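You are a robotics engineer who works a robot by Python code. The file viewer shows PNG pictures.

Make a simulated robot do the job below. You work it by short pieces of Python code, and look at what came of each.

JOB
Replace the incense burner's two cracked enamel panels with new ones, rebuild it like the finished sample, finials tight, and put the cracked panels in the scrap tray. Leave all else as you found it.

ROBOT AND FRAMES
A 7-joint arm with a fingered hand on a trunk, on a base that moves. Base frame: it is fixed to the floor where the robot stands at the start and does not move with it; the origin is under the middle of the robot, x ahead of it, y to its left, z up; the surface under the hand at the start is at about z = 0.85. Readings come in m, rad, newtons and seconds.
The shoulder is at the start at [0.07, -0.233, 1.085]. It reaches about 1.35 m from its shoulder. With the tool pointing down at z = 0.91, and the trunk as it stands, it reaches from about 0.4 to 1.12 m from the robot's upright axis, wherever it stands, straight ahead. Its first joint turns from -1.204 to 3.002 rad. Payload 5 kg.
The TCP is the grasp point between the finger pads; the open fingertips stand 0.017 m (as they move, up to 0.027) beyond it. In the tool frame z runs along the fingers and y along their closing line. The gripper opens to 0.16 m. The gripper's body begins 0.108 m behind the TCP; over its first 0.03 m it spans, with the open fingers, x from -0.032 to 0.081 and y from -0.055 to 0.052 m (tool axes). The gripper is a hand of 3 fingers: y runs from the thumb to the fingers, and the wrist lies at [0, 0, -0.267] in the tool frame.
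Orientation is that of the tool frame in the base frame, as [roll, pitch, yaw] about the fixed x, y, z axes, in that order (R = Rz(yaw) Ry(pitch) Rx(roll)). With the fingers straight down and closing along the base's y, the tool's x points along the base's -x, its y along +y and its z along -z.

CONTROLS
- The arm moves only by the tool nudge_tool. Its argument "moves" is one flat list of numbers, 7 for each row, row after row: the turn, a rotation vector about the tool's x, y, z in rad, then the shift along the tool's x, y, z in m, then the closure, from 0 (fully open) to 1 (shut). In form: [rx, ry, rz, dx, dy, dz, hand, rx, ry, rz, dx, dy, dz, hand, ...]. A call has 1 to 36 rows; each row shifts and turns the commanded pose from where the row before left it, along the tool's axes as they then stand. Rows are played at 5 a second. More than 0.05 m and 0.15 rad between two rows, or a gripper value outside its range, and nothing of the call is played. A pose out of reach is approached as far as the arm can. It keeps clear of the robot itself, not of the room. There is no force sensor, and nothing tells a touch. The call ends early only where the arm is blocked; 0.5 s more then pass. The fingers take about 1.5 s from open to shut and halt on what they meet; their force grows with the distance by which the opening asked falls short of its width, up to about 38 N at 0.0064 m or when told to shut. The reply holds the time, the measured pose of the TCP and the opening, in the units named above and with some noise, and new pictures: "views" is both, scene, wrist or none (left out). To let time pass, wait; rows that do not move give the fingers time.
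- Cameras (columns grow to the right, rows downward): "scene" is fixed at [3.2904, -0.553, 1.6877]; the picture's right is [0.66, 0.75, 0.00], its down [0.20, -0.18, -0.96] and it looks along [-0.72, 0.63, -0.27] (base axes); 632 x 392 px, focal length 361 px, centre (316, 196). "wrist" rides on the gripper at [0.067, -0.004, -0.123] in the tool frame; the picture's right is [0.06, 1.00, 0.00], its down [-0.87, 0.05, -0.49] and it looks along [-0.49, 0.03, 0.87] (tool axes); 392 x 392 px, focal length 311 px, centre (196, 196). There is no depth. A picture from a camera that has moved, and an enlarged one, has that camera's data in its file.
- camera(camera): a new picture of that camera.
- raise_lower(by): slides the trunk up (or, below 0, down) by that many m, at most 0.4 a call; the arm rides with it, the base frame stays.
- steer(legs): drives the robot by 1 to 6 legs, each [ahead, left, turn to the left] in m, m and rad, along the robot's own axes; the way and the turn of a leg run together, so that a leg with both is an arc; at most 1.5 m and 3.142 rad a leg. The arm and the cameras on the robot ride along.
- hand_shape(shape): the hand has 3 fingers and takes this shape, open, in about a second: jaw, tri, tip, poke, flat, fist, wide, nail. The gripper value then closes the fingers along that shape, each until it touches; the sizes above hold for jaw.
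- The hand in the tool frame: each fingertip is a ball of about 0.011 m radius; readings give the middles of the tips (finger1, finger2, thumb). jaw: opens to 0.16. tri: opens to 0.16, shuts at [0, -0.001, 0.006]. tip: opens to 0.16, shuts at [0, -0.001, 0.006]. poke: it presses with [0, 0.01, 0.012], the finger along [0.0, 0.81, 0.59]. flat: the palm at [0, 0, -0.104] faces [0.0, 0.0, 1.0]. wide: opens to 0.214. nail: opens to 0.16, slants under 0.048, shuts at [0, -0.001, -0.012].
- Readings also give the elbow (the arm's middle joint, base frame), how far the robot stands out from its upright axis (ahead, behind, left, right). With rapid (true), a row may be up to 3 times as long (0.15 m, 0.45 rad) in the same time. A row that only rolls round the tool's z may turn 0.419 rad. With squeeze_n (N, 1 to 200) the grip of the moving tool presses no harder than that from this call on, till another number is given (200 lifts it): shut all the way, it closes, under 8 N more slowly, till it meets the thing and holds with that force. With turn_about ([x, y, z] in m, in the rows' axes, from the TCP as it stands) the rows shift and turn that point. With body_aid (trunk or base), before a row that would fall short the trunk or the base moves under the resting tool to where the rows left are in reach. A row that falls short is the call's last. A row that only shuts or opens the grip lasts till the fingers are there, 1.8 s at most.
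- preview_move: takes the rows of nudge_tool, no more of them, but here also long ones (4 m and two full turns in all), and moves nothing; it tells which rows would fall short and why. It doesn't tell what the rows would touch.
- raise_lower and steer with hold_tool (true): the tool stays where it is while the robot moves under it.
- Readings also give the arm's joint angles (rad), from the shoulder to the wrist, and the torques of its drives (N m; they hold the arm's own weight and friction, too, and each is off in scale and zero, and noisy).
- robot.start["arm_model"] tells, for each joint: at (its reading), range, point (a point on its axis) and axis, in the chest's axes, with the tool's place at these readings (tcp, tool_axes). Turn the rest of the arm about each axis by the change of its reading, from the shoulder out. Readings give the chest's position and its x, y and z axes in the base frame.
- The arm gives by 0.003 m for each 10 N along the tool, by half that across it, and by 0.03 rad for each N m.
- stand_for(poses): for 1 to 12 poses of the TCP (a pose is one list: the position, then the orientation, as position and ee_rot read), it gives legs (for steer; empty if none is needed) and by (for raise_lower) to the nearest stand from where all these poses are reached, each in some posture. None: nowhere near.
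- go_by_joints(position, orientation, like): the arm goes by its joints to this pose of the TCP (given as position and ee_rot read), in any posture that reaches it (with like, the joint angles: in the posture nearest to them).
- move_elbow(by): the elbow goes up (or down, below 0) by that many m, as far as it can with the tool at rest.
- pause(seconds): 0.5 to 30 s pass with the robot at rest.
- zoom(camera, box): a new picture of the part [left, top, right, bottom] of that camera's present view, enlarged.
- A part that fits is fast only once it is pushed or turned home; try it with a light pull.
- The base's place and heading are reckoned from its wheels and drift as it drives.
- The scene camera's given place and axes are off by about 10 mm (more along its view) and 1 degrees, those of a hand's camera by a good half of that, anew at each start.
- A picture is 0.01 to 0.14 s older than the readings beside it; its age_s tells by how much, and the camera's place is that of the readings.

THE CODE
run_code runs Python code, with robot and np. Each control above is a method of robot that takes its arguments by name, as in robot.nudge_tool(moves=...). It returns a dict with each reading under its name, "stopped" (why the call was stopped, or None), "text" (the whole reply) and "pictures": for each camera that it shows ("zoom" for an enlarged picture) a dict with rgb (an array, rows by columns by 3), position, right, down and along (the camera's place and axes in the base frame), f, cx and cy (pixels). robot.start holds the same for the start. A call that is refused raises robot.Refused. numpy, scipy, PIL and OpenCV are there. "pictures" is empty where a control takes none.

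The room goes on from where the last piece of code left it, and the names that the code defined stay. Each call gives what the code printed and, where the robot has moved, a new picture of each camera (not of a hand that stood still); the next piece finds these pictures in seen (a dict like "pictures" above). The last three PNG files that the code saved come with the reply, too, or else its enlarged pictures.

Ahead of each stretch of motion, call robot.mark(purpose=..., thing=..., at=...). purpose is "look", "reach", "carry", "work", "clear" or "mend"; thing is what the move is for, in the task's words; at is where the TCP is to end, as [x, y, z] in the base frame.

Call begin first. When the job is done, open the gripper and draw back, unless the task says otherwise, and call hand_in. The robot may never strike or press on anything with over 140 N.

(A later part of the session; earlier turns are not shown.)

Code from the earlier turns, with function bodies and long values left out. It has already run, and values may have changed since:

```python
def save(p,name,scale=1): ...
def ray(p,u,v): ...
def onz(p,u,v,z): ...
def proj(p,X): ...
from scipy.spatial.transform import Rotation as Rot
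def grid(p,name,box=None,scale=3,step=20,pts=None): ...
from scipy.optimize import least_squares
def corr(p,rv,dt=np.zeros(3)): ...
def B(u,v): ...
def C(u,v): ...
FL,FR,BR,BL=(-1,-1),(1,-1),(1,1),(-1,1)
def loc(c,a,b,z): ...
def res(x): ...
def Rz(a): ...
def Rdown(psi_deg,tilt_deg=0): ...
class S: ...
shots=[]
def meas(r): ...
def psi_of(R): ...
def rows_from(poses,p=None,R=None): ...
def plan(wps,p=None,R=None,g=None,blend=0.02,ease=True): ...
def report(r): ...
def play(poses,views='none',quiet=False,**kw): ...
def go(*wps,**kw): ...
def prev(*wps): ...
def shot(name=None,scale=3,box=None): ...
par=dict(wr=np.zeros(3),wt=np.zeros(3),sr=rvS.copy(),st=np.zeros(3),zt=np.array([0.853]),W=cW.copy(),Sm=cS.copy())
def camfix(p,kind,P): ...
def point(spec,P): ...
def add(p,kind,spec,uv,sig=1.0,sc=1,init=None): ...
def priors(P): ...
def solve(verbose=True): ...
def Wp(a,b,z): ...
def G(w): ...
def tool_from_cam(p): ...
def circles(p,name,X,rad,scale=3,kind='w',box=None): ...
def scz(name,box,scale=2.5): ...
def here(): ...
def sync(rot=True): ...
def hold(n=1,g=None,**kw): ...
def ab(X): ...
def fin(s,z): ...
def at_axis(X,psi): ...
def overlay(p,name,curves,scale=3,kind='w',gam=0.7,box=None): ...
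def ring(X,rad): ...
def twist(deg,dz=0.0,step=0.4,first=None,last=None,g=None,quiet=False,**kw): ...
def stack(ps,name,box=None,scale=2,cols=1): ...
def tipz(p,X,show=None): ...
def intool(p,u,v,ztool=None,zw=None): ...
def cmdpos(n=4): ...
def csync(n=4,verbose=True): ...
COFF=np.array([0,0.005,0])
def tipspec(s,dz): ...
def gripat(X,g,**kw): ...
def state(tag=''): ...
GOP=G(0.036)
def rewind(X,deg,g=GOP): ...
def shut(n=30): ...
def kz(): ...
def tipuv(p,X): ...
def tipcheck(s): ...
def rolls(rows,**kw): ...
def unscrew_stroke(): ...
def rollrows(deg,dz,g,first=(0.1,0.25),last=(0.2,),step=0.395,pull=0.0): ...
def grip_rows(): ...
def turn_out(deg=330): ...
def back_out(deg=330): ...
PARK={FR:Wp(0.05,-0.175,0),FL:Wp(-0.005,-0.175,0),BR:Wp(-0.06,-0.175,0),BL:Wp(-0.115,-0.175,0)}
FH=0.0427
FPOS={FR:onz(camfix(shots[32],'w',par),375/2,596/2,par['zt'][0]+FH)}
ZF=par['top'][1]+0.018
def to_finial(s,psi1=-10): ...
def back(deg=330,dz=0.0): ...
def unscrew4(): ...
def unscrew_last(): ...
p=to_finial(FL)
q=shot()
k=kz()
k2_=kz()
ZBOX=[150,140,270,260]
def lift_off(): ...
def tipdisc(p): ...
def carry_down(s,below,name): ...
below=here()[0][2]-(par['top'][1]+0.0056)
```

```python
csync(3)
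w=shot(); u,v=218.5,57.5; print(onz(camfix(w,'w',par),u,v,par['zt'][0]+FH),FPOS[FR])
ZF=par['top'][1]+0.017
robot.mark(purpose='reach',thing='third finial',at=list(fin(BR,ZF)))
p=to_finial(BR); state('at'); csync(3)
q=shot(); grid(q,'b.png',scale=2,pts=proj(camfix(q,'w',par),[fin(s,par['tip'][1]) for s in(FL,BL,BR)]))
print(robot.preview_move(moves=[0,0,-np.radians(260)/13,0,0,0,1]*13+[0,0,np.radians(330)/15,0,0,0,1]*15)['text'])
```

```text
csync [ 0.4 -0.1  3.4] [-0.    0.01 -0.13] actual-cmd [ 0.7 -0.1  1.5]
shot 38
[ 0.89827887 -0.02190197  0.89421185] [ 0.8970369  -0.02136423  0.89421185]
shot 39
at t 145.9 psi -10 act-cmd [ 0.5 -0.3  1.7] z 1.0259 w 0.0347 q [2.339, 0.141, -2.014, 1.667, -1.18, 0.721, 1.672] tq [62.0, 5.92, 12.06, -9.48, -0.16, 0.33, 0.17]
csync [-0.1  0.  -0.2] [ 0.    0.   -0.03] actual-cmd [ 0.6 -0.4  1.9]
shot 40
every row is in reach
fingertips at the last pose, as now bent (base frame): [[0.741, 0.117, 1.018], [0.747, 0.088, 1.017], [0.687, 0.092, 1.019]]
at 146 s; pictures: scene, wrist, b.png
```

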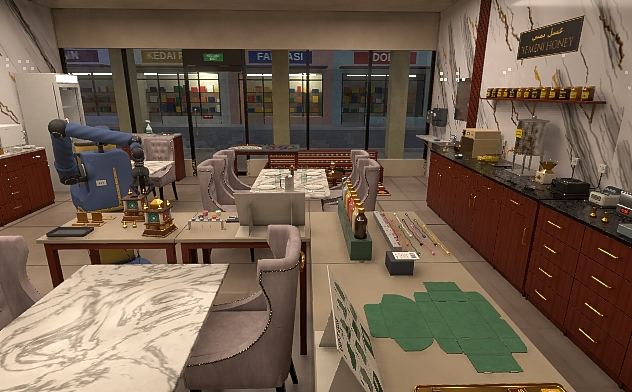

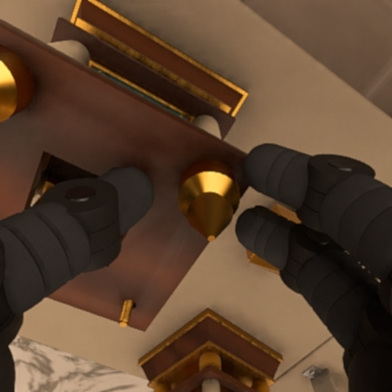

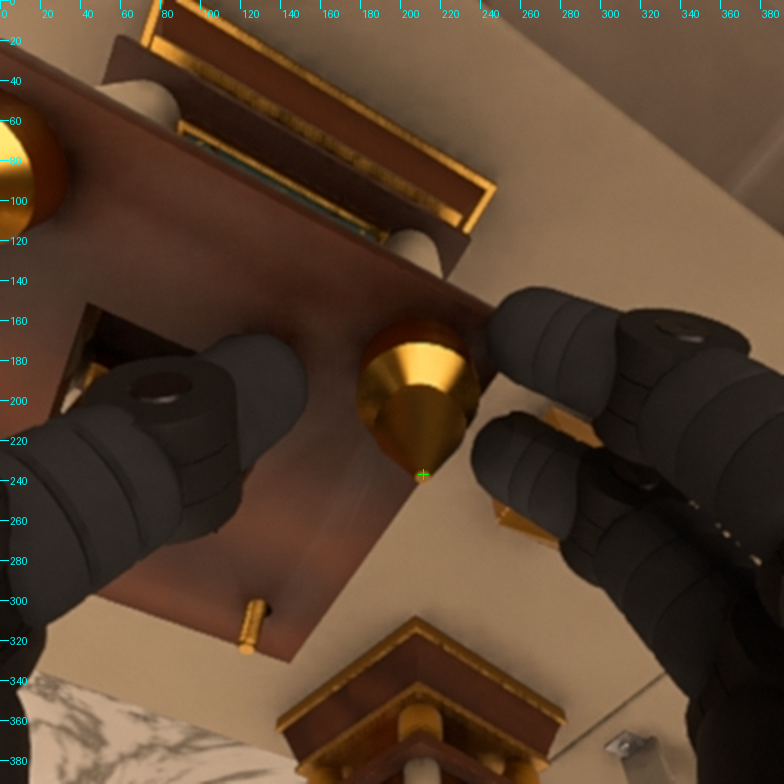

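```python
def slowrows(s,z,gs,dpsis):
    """a few slow rows that also bring the commanded axis back to finial s at height z"""
    p0=S.p+S.R@COFF; X=fin(s,z); out=[]; psi=S.psi
    for i,(g,d) in enumerate(zip(gs,dpsis)):
        psi+=d; t=at_axis(p0+(X-p0)*(i+1)/len(gs),psi); out.append((t['p'],t['R'],g))
    return out,psi
def mixed(pre,psi,rows,**kw):
    """slow posed rows, then fast rolls, all in one call about the finial's axis"""
    mv=[]; p,R=S.p.copy(),S.R.copy()
    for q,Q,g in pre:
        mv+=list(Rot.from_matrix(R.T@Q).as_rotvec())+list(R.T@((q+Q@COFF)-(p+R@COFF)))+[g]; p,R=q,Q
    for d,dz,g in rows:
        mv+=[0,0,-d,0,0,-dz,g]; c=p+R@(COFF+[0,0,-dz]); R=R@Rz(-d); p=c-R@COFF; psi+=np.degrees(d)
    r=robot.nudge_tool(moves=[float(v) for v in mv],turn_about=[float(v) for v in COFF],views='none',**kw)
    S.p,S.R,S.g,S.last,S.psi=p,R,g,r,round(psi,3)
    if r['stopped']: print(r['text']); report(r); raise RuntimeError('stopped')
    return r
def rewind(s,z,to):
    csync(2,False); sg=np.sign(to-S.psi)
    pre,psi=slowrows(s,z,[GOP]*3,[0.2*sg,0.2*sg,0.6*sg]); mixed(pre,psi,rollrows(to-psi,0,GOP))
def unscrew(s):
    pre,psi=slowrows(s,ZF-0.0012,[G(0.03)],[0]); mixed(pre,psi,[(0,0,1.0)]+rollrows(250-psi,0.0006,1.0,first=(0.06,0.12,0.25)),squeeze_n=24); state('1')
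    for i in range(3):
        rewind(s,ZF+0.0005*i,-80); rolls(grip_rows()+rollrows(330-np.degrees(0.02),0.0008,1.0),squeeze_n=20); state(str(i+2))
    rewind(s,ZF+0.0022,-80); state('back')
    rolls([(0,0,1.0)]+rollrows(330,0.0008,1.0,pull=0.002),squeeze_n=20); csync(2); state('5')
robot.mark(purpose='work',thing='third finial (unscrew)',at=list(S.p))
unscrew(BR)
k=kz(); stack([k],'c.png',scale=2.5); z=shot('b.png',box=ZBOX,scale=2); print(tipdisc(z))
```

```text
1 t 149.8 psi 250.0 act-cmd [-4.7  2.   8.5] z 1.0322 w 0.0041 q [2.676, -0.11, -2.55, 1.74, -0.288, 0.93, -2.443] tq [37.56, 15.52, -7.04, -11.83, -2.62, -3.24, -0.12]
2 t 158.8 psi 250.0 act-cmd [-4.2  3.1  8.9] z 1.0339 w 0.0016 q [2.679, -0.113, -2.55, 1.742, -0.284, 0.927, -2.447] tq [38.3, 16.22, -6.75, -10.71, -2.59, -2.26, -0.07]
3 t 167.8 psi 250.0 act-cmd [-4.1  3.2  8.3] z 1.0338 w 0.001 q [2.681, -0.112, -2.55, 1.744, -0.286, 0.923, -2.445] tq [39.11, 16.27, -6.89, -11.16, -2.65, -2.18, -0.07]
4 t 176.9 psi 250.0 act-cmd [-4.5 -0.4  6.3] z 1.0324 w 0.0051 q [2.686, -0.117, -2.56, 1.745, -0.272, 0.927, -2.44] tq [39.36, 15.21, -2.68, -12.33, -1.13, -3.27, -0.1]
back t 181.4 psi -80.0 act-cmd [0.8 0.3 1. ] z 1.0274 w 0.0367 q [2.264, 0.159, -1.904, 1.648, -1.311, 0.667, 2.855] tq [64.42, 6.15, 13.68, -8.88, -0.11, 0.14, 0.27]
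csync [-0.1 -0.1  0.6] [ 0.01  0.01 -0.03] actual-cmd [-1.4  0.8  5.3]
5 t 186.2 psi 250.0 act-cmd [-1.4  0.8  5.3] z 1.0351 w 0.0035 q [2.681, -0.112, -2.557, 1.738, -0.279, 0.934, -2.447] tq [43.67, 15.11, -0.48, -12.62, -0.71, -2.29, -0.05]
shot 41
(np.float64(187.48930481283423), np.float64(267.3770053475936), np.int64(374))
at 186 s; pictures: scene, wrist, c.png, b.png
```

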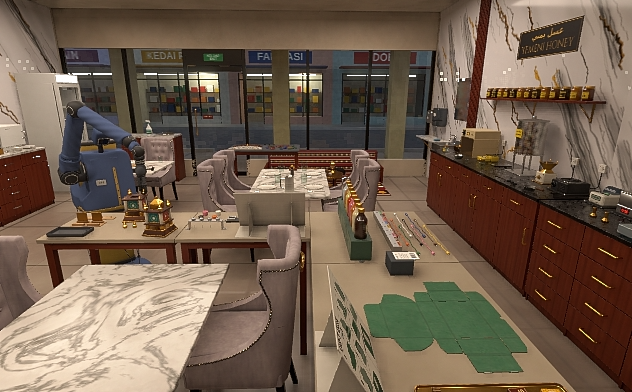

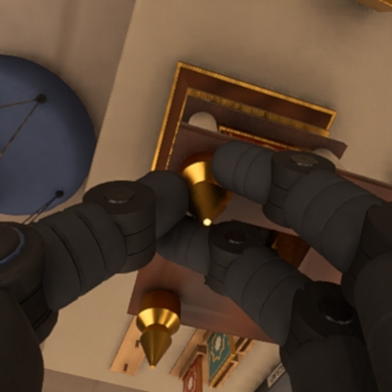

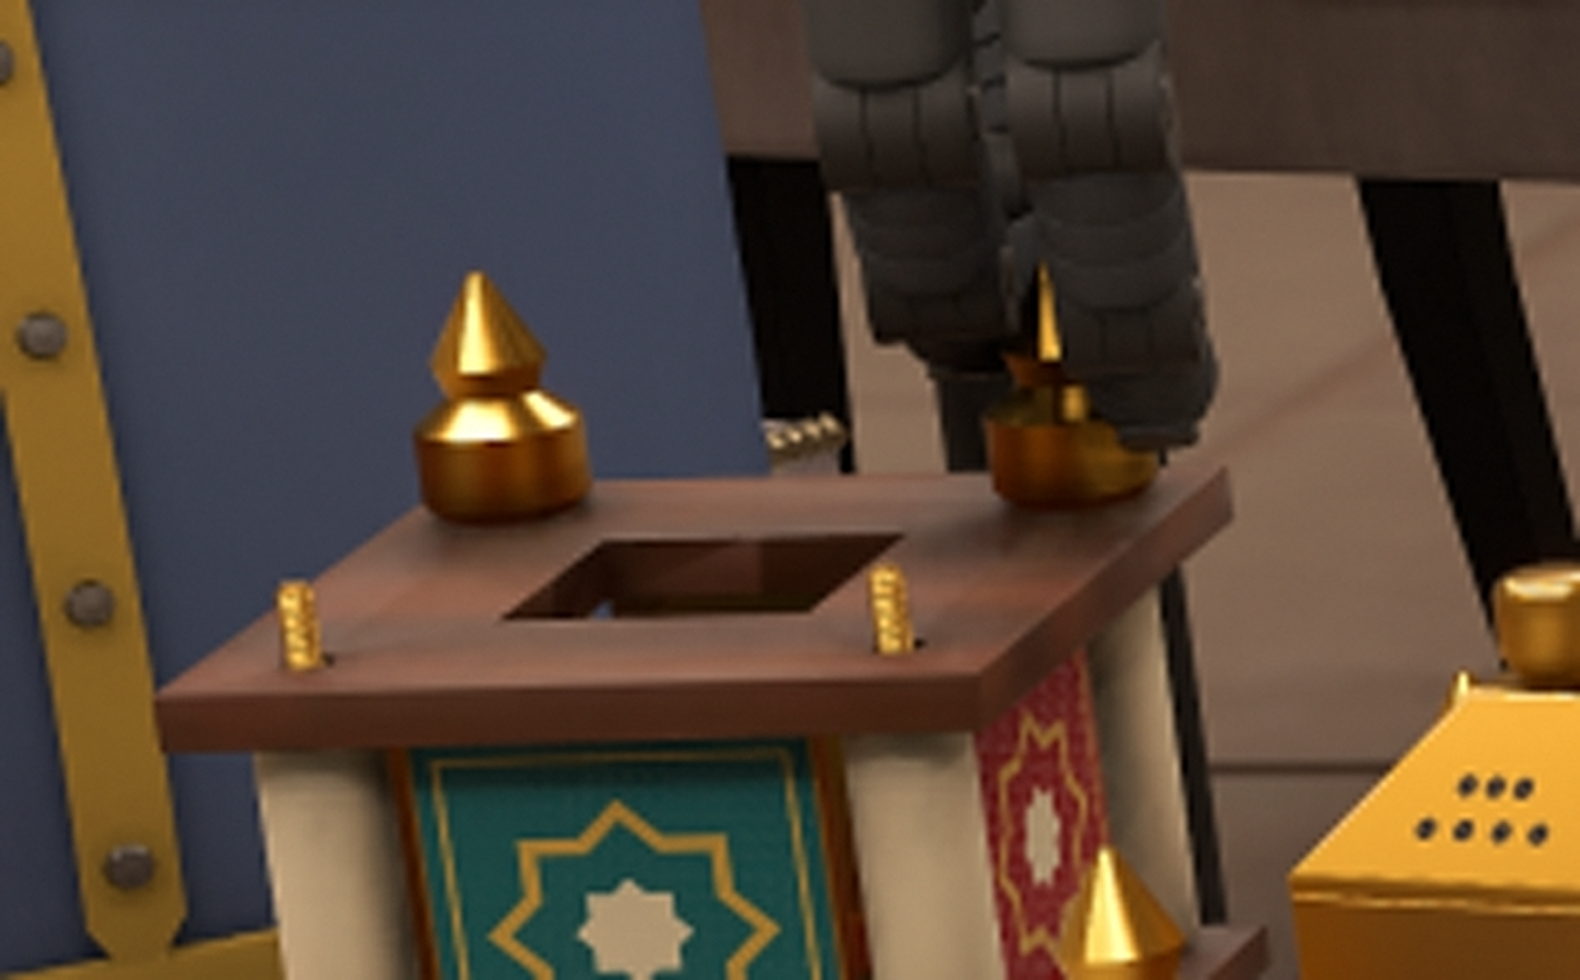

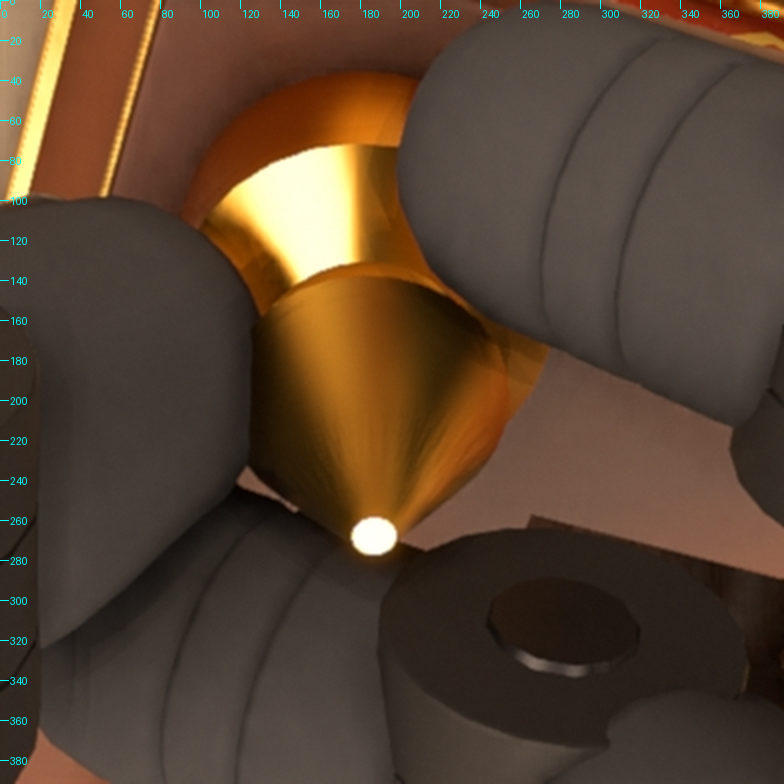

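```python
robot.mark(purpose='mend',thing='third finial (grip slipped)',at=list(fin(BR,1.027)))
t=at_axis(fin(BR,1.030),S.psi); play([(t['p'],t['R'],G(0.046))],quiet=True); hold(1,quiet=True); state('open')
pa=shot('a.png')
GO2=G(0.046)
rolls(rollrows(-290,-0.001,GO2)); state('back'); csync(2)
pb=shot('b.png')
sK=robot.zoom(camera='scene',box=[116,180,156,226])['pictures']['zoom']; grid(sK,'c.png',[150,30,450,380],4)
```

```text
open t 188.2 psi 250.0 act-cmd [ 1.  -1.2  1.9] z 1.0319 w 0.0463 q [2.67, -0.103, -2.543, 1.735, -0.307, 0.934, -2.459] tq [52.8, 16.51, 3.54, -11.95, -0.15, 0.11, 0.25]
shot 42
back t 191.8 psi -40.0 act-cmd [0.3 0.4 1.5] z 1.0305 w 0.0463 q [2.265, 0.162, -1.901, 1.648, -1.316, 0.663, 2.159] tq [64.38, 6.68, 13.71, -8.66, -0.22, 0.16, 0.06]
csync [0.1 0.1 0. ] [0.   0.01 0.01] actual-cmd [0.2 0.3 1.5]
shot 43
at 192 s; pictures: scene, wrist, a.png, b.png, c.png
```

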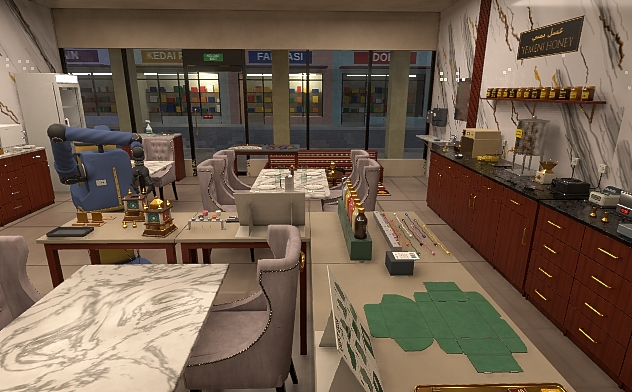

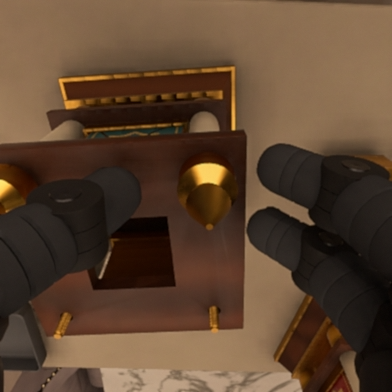

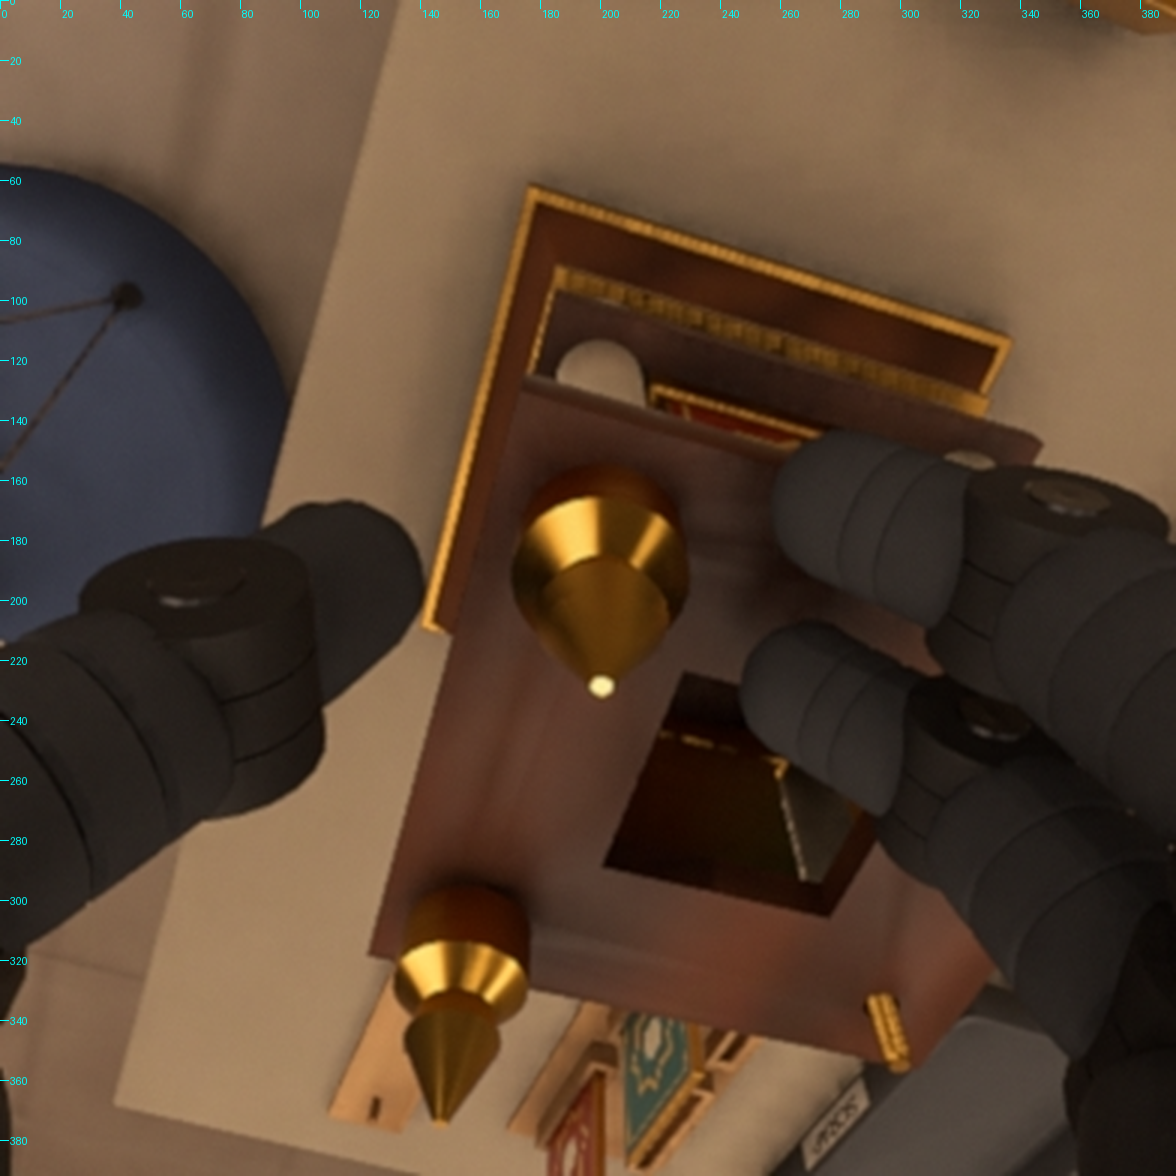

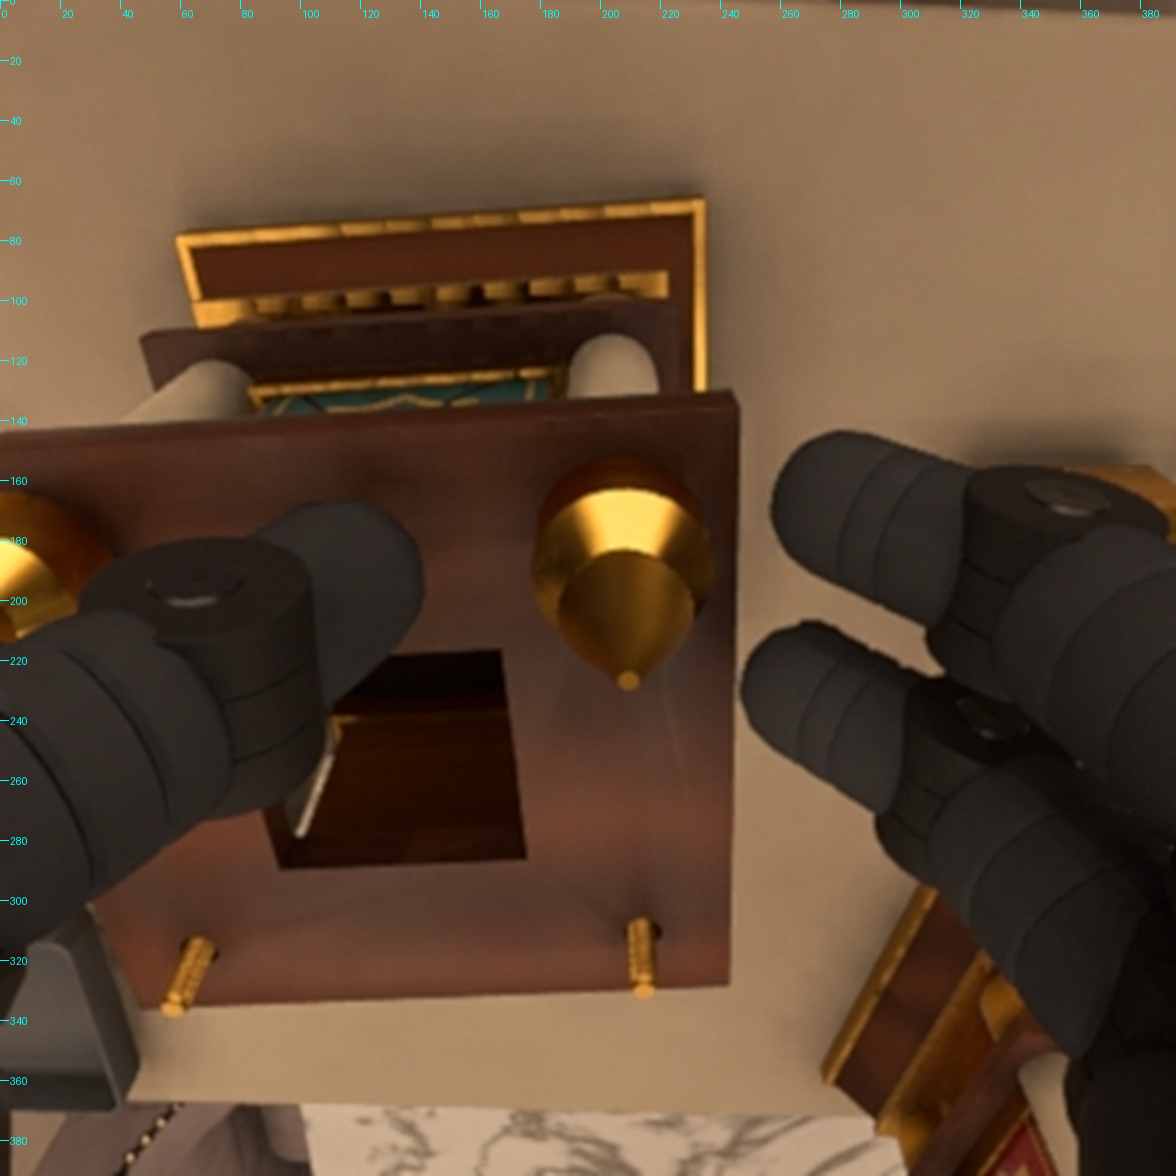

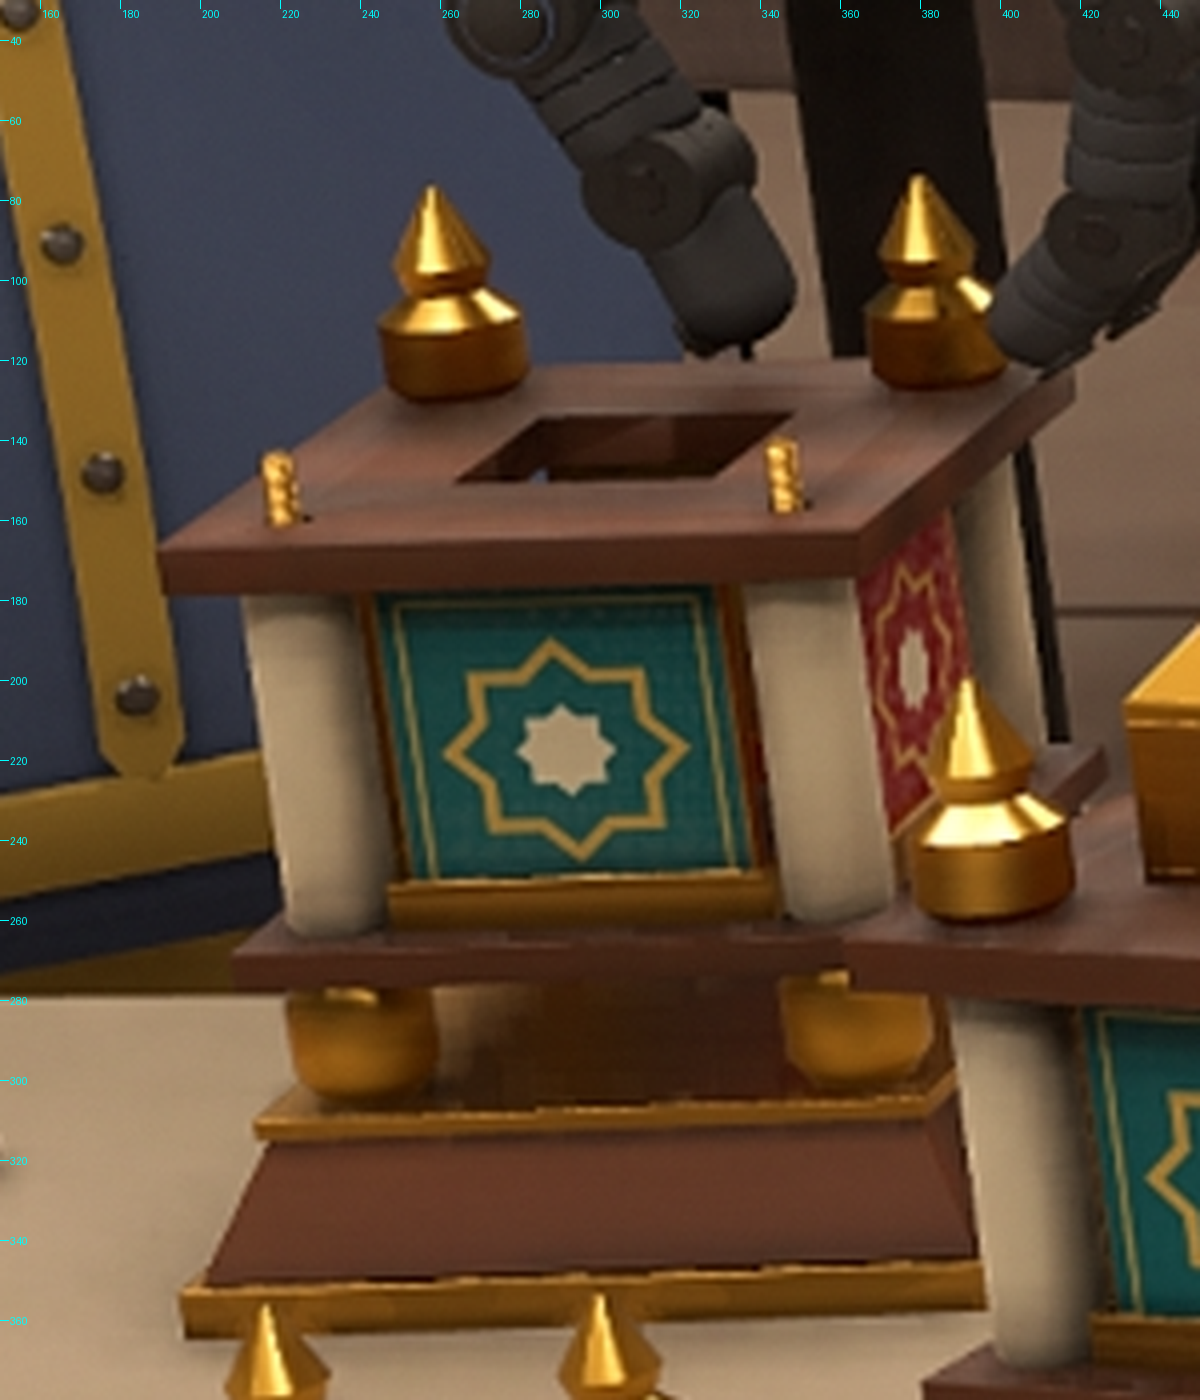

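```python
W0=par['W'].copy()
par['stud']=np.array([par['tip'][0],1.0205])
def fitpose(obs,x0,extra=None):
    """obs: (pic,kind,name,corner,uv,scale,sigma); extra: names whose [half,z] are free"""
    extra=extra or []
    cams={id(o[0]):camfix(o[0],o[1],par) for o in obs}
    def f(x):
        r=[]; ex={n:x[3+2*i:5+2*i] for i,n in enumerate(extra)}
        for p,k,n,s,uv,sc,sg in obs:
            h,z=ex.get(n,par.get(n)); r+=list((proj(cams[id(p)],loc(x,s[0]*h,s[1]*h,z))[0]-np.array(uv)/sc)/sg)
        return np.array(r)
    o=least_squares(f,np.concatenate([x0]+[par[n] for n in extra]),x_scale=0.001)
    print(o.x[:2].round(4),'yaw',np.degrees(o.x[2]).round(2),o.x[3:].round(4),'res',o.fun.round(1))
    return o.x
obs=[(pa,'w','baset',BR,(529,188),3,1),(pa,'w','baset',FR,(1012,342),3,1),(pa,'w','baset',BL,(422,627),3,1),(pa,'w','tip',BR,(601,686),3,1),(pa,'w','tip',BL,(440,1122),3,1),(pa,'w','stud',FL,(897,1064),3,1),
(pb,'w','baset',BR,(705,200),3,1),(pb,'w','baset',BL,(176,237),3,1),(pb,'w','tip',BR,(628,681),3,1),(pb,'w','stud',FL,(173,1010),3,1),(pb,'w','stud',FR,(644,991),3,1),
(sK,'s','tip',BL,B(431,186),1,1),(sK,'s','tip',BR,B(918,175),1,1),(sK,'s','base',FL,B(185,1338),1,1),(sK,'s','stud',FL,B(278,455),1,1),(sK,'s','stud',FR,B(780,441),1,1)]
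x=fitpose(obs,W0,['stud']); print(W0)
obsP=[(pa,'w','top',BR,(521,389),3,1),(pa,'w','top',BL,(367,954),3,1),(pa,'w','top',FL,(918,1072),3,1),(pa,'w','hole',BR,(686,672),3,1),(pa,'w','hole',BL,(602,865),3,1),(pa,'w','hole',FL,(829,918),3,1),
(pb,'w','top',BR,(741,408),3,1),(pb,'w','top',FR,(730,985),3,1),(pb,'w','top',FL,(141,1010),3,1),(pb,'w','hole',BR,(502,648),3,1),(pb,'w','hole',FR,(527,859),3,1),(pb,'w','hole',FL,(279,869),3,1)]
xp=fitpose(obsP,W0)
```

```text
[0.7287 0.0392] yaw 56.8 [0.0463 1.022 ] res [ 0.1 -1.1 -0.  -1.  -0.1 -1.   0.5 -2.6  0.5 -2.6  0.7 -0.8 -1.   0.1
 -0.2  0.4 -1.6 -0.6  0.2 -0.5 -0.1 -0.6 -1.   0.9 -1.2  0.3 -0.3  0.7
 -2.2 -0.7 -1.4 -1. ]
[0.7271086  0.03774251 0.93902508]
[0.7289 0.0393] yaw 56.55 [] res [ 1.3  0.3  1.3 -1.4 -0.6 -3.5 -0.2 -2.2  0.1 -1.3  0.1 -1.9 -3.1  1.5
 -1.7 -1.   1.  -2.  -1.4  0.1 -0.6 -0.7  0.3 -0.5]
at 192 s; pictures: none, as the robot has not moved
```

```python
par['W']=x[:3].copy(); par['stud']=np.array([0.0462,1.0215]); YW=np.degrees(x[2])
robot.mark(purpose='mend',thing='third finial (grip anew)',at=list(fin(BR,1.023)))
r=go(dict(**at_axis(fin(BR,1.0222),S.psi),v=0.003,g=G(0.032)),quiet=True); state('low'); print(r['fingertips'])
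r=hold(1,g=1.0,squeeze_n=34,quiet=True); state('shut'); r=hold(4,quiet=True); state('shut'); print(r['fingertips'])
za=shot(box=ZBOX); ka=kz()
robot.mark(purpose='work',thing='third finial (unscrew)',at=list(S.p))
rolls([(0.03,0,1),(0.06,0,1),(0.1,0,1),(0.14,0,1),(0.14,0,1),(0.14,0,1),(0.08,0,1)]); state('40deg'); print(S.last['fingertips'])
zb=shot(box=ZBOX); kb=kz()
stack([za,zb],'b.png',scale=2,cols=2); stack([ka,kb],'c.png',scale=2)
```

```text
low t 193.0 psi -40.0 act-cmd [ 0.5 -0.1  1.4] z 1.0236 w 0.0332 q [2.304, 0.152, -1.962, 1.669, -1.236, 0.691, 2.19] tq [61.04, 5.0, 12.17, -8.51, -0.17, 0.34, 0.17]
[[0.015, 0.0258, 0.0061], [-0.0148, 0.0263, 0.0062], [-0.0005, -0.0261, 0.0038]]
shut t 193.9 psi -40.0 act-cmd [ 1.3 -0.3  2.6] z 1.0248 w 0.0217 q [2.306, 0.152, -1.962, 1.667, -1.237, 0.691, 2.19] tq [58.59, 5.09, 12.0, -7.95, 0.05, 0.6, 0.16]
shut t 195.4 psi -40.0 act-cmd [-2.2  0.4  1.4] z 1.0236 w 0.0049 q [2.304, 0.152, -1.962, 1.67, -1.237, 0.695, 2.187] tq [61.72, 6.4, 12.51, -10.37, 0.14, -0.68, 0.24]
[[0.0152, 0.0223, 0.005], [-0.0151, -0.0114, -0.0031], [0.0002, -0.0045, 0.0008]]
shot 44
40deg t 197.7 psi -0.466 act-cmd [-1.1 -4.   2.4] z 1.0246 w 0.0002 q [2.354, 0.136, -2.044, 1.674, -1.14, 0.74, 1.532] tq [57.15, -1.43, 16.66, -9.24, 2.98, -0.43, 0.02]
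[[0.0153, 0.0171, 0.004], [-0.015, -0.0164, -0.0037], [-0.0001, -0.0012, -0.0001]]
shot 45
at 198 s; pictures: scene, wrist, b.png, c.png
```

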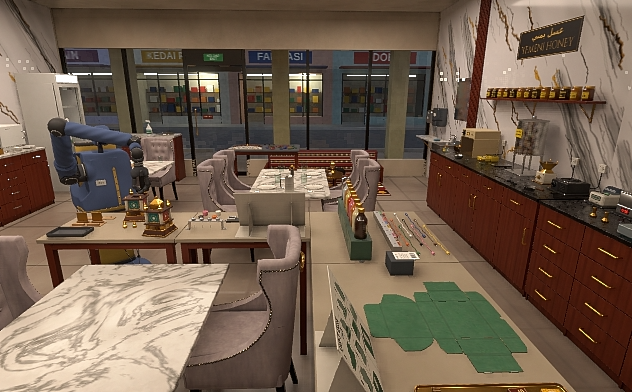

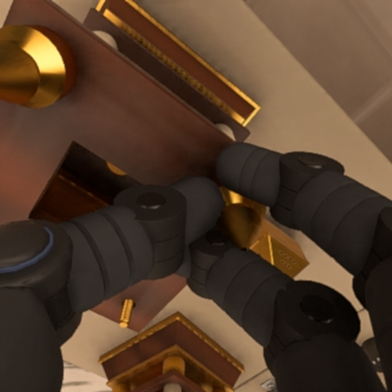

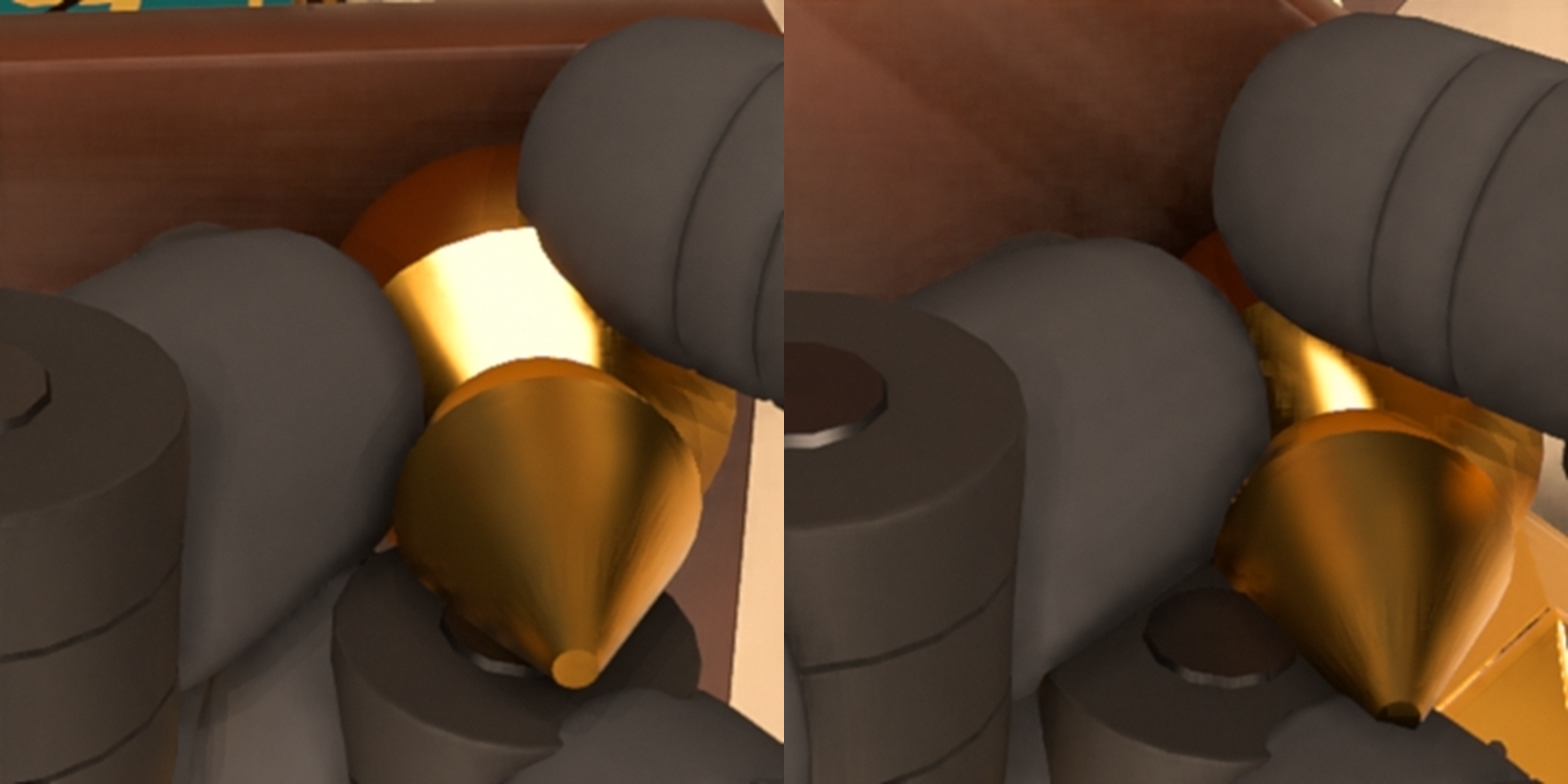

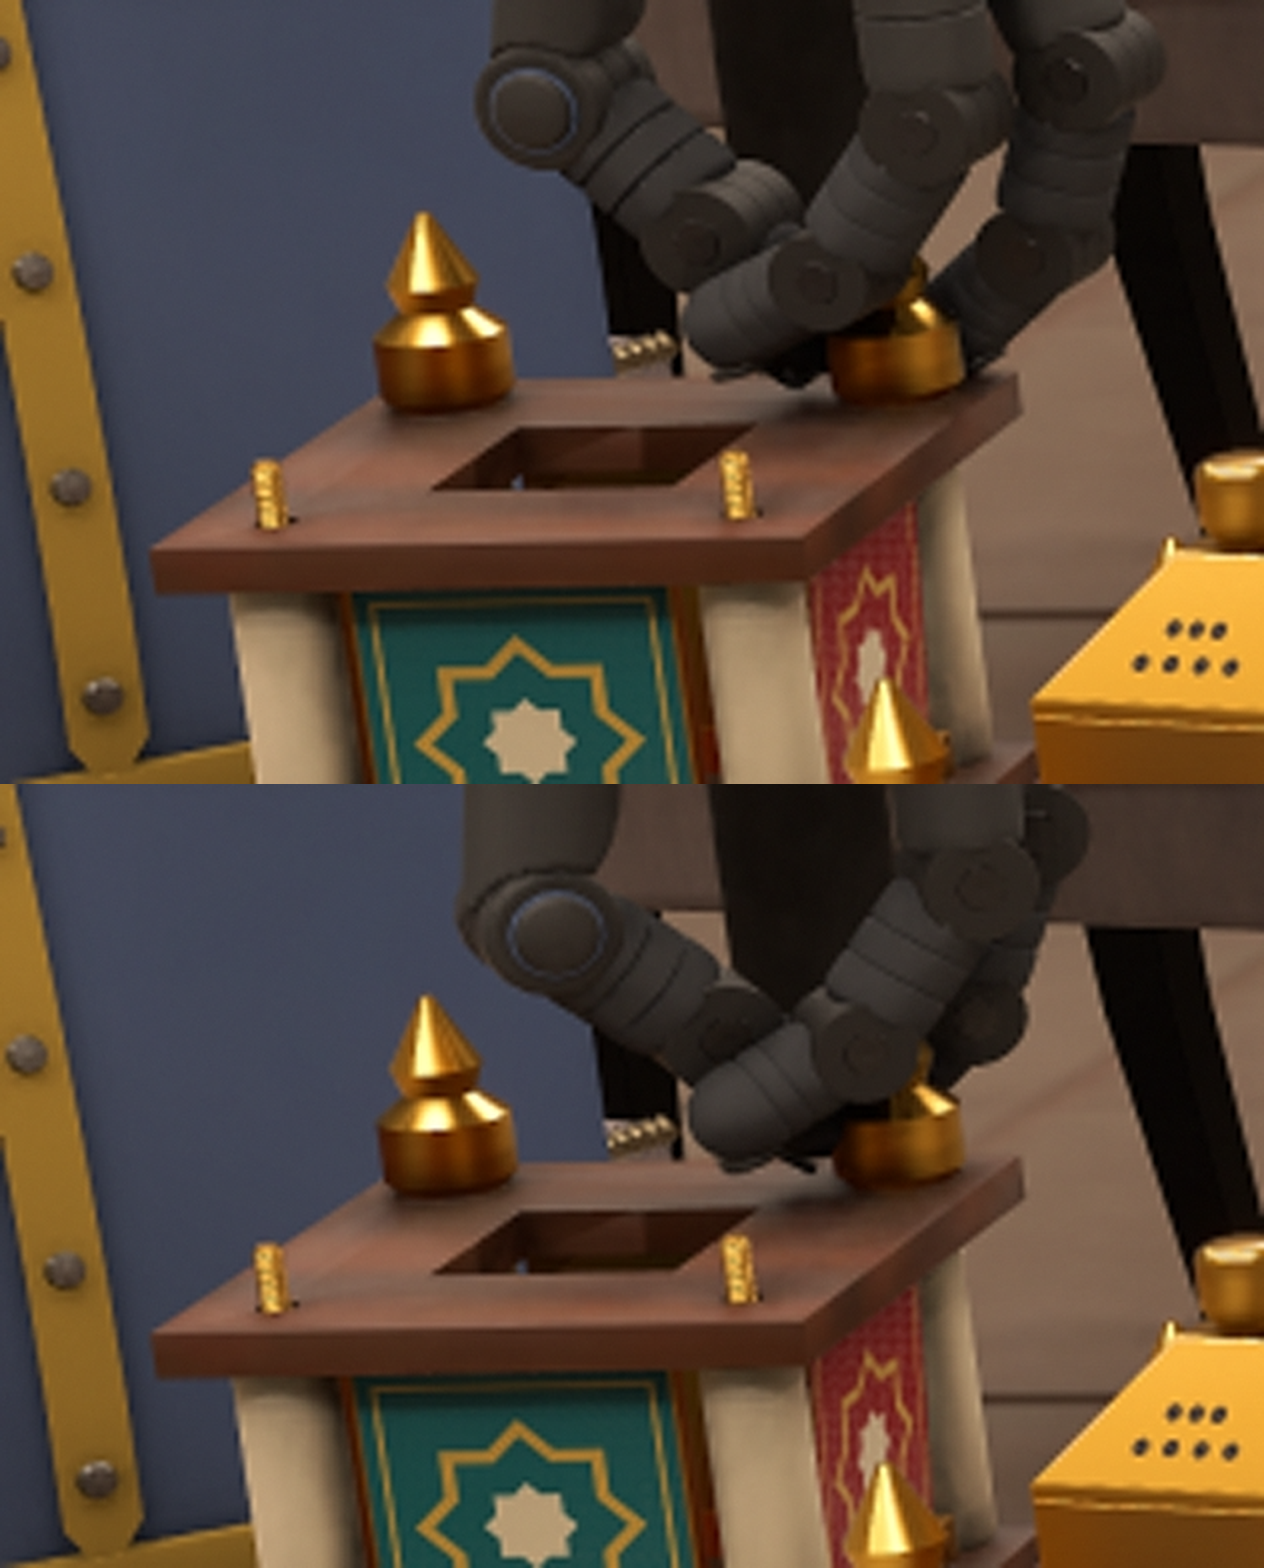

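```python
robot.mark(purpose='mend',thing='third finial (grip slipped)',at=list(S.p+[0,0,0.004]))
play([(S.p+[0,0,0.001],S.R,G(0.052)),(S.p+[0,0,0.002],S.R,G(0.052)),(S.p+[0,0,0.003],S.R,G(0.052)),(S.p+[0,0,0.004],S.R,G(0.052))],quiet=True); hold(1,quiet=True); state('open'); print(S.last['fingertips']); csync(2)
pa=shot('a.png')
sK=robot.zoom(camera='scene',box=[116,180,156,226])['pictures']['zoom']; grid(sK,'c.png',[150,30,450,380],4)
```

```text
open t 200.2 psi -0.466 act-cmd [0.5 1.5 0.5] z 1.0267 w 0.0524 q [2.358, 0.131, -2.044, 1.672, -1.141, 0.738, 1.524] tq [61.43, 7.95, 11.69, -9.82, -0.37, 0.16, 0.21]
[[0.0149, 0.0377, 0.0066], [-0.0149, 0.0364, 0.0059], [-0.0003, -0.0373, 0.005]]
csync [ 0.2 -0.4  0. ] [0.   0.   0.02] actual-cmd [0.3 1.9 0.5]
shot 46
at 200 s; pictures: scene, wrist, a.png, c.png
```

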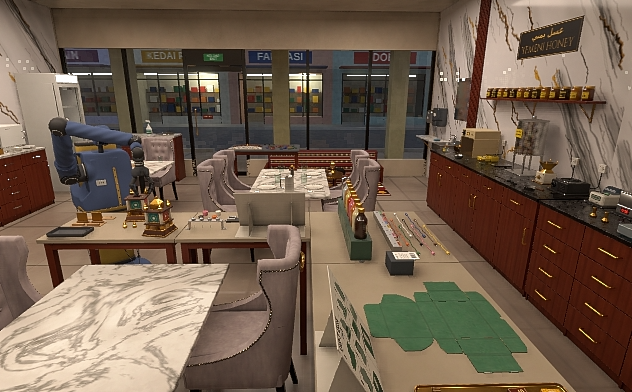

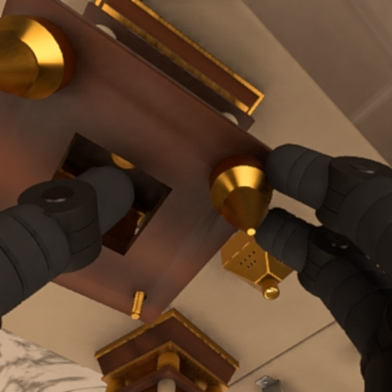

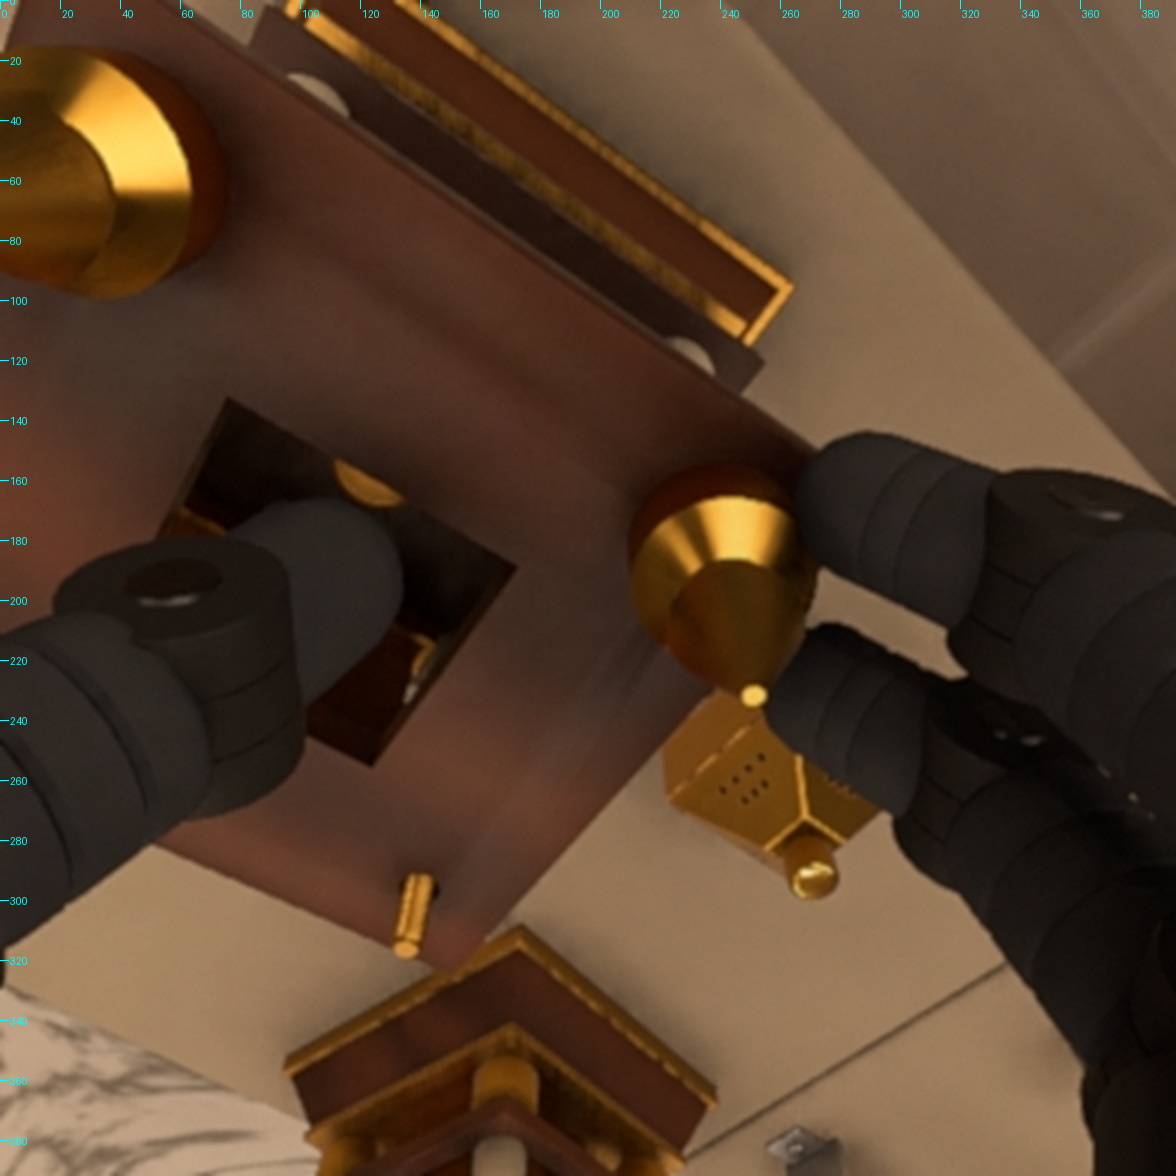

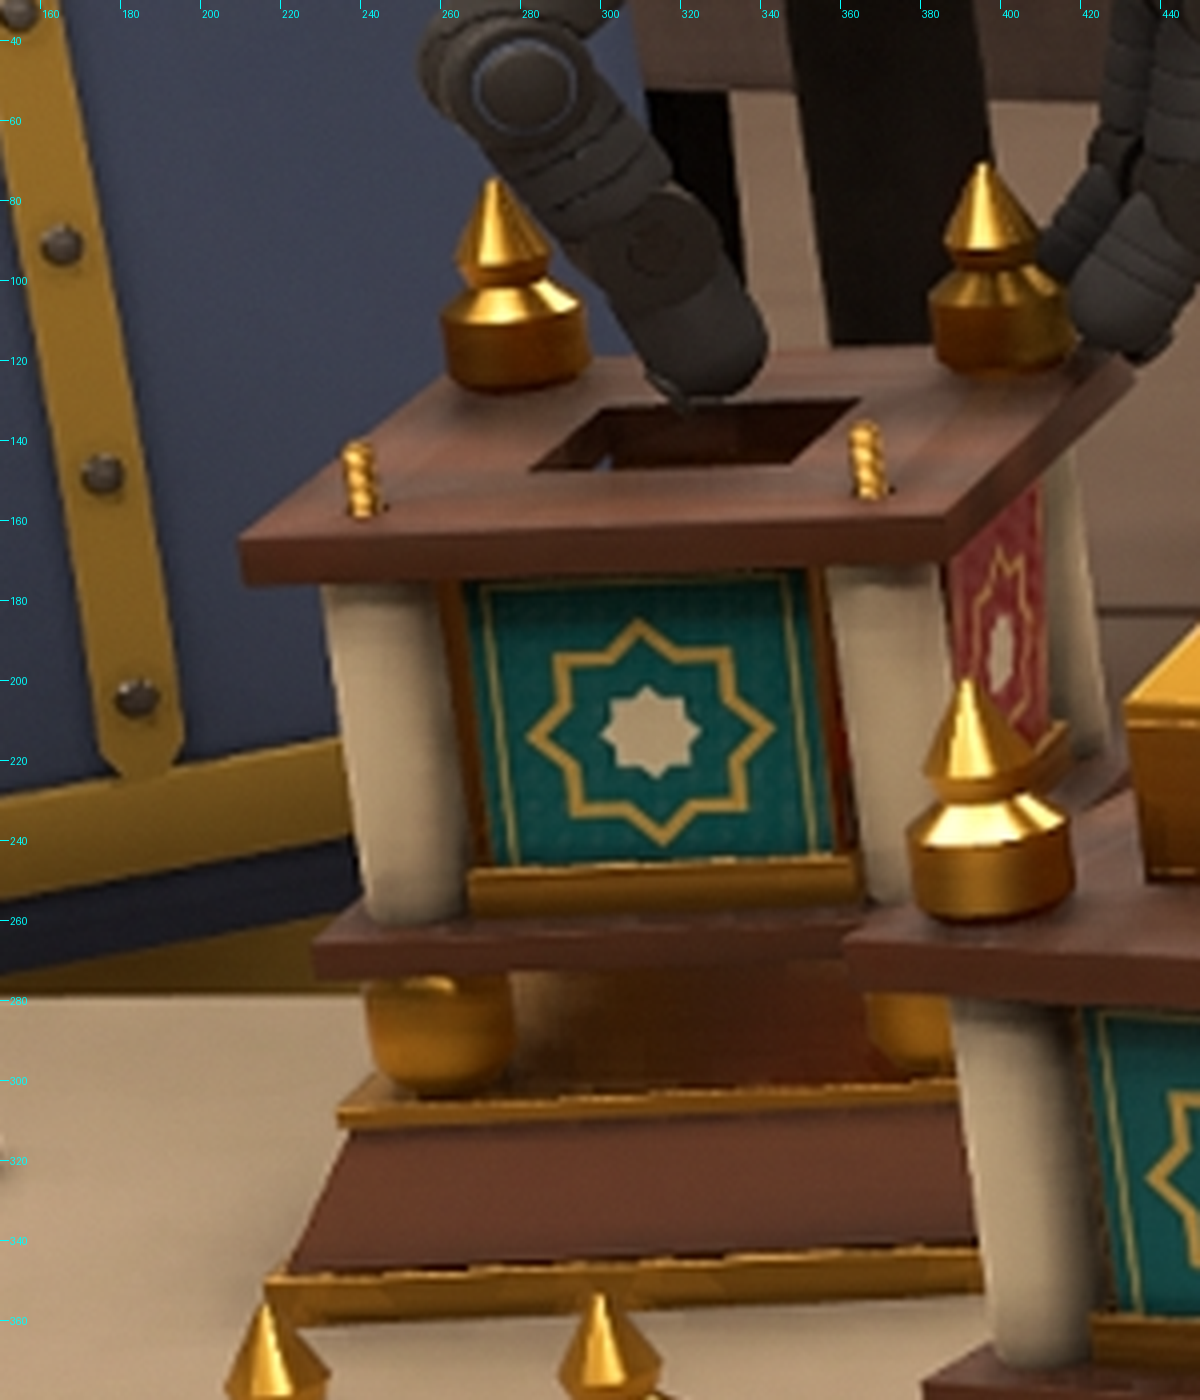

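```python
obs=[(pa,'w','baset',BR,(794,287),3,1),(pa,'w','tip',BR,(753,696),3,1),(pa,'w','stud',FR,(405,949),3,1),(pa,'w','hole',BL,(227,396),3,2),(pa,'w','hole',BR,(518,568),3,2),(pa,'w','hole',FR,(372,768),3,2),
(sK,'s','tip',BL,B(493,179),1,1),(sK,'s','tip',BR,B(983,163),1,1),(sK,'s','stud',FL,B(358,445),1,1),(sK,'s','stud',FR,B(864,426),1,1)]
x=fitpose(obs,par['W']); par['W']=x[:3].copy(); YW=np.degrees(x[2])
print(fin(BR,0),onz(camfix(pa,'w',par),753/3,696/3,par['tip'][1]))
COFF=np.array([-0.0005,0.0045,0])
robot.mark(purpose='mend',thing='third finial (grip anew)',at=list(fin(BR,1.024)))
S.psi=-20
r=go(dict(**at_axis(fin(BR,1.0265),-12),v=0.006,g=G(0.046)),dict(**at_axis(fin(BR,1.0235),S.psi),v=0.003,g=G(0.034)),quiet=True); state('low')
za=shot(box=ZBOX); u,v,n=tipdisc(za); print(u,v,n,intool(za,u,v,zw=par['tip'][1])); grid(za,'a.png',scale=2)
```

```text
[0.7282 0.0545] yaw 58.7 [] res [-0.7  0.6 -1.4 -0.4 -0.2 -0.8 -0.1  0.1 -0.5 -0.3 -0.3 -0.3  1.3 -0.
  1.  -0.3  0.9 -0.8  1.  -0.9]
[0.71277608 0.1178473  0.        ] [0.71292285 0.11833761 1.04979323]
low t 201.7 psi -20 act-cmd [0.5 0.5 1.3] z 1.0248 w 0.0341 q [2.325, 0.12, -1.988, 1.656, -1.197, 0.714, 1.862] tq [61.42, 6.89, 12.22, -9.11, -0.06, 0.33, 0.19]
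shot 47
180.77138643067846 332.26401179941 339 [-0.00053061  0.00318741 -0.02499893]
at 202 s; pictures: scene, wrist, a.png
```

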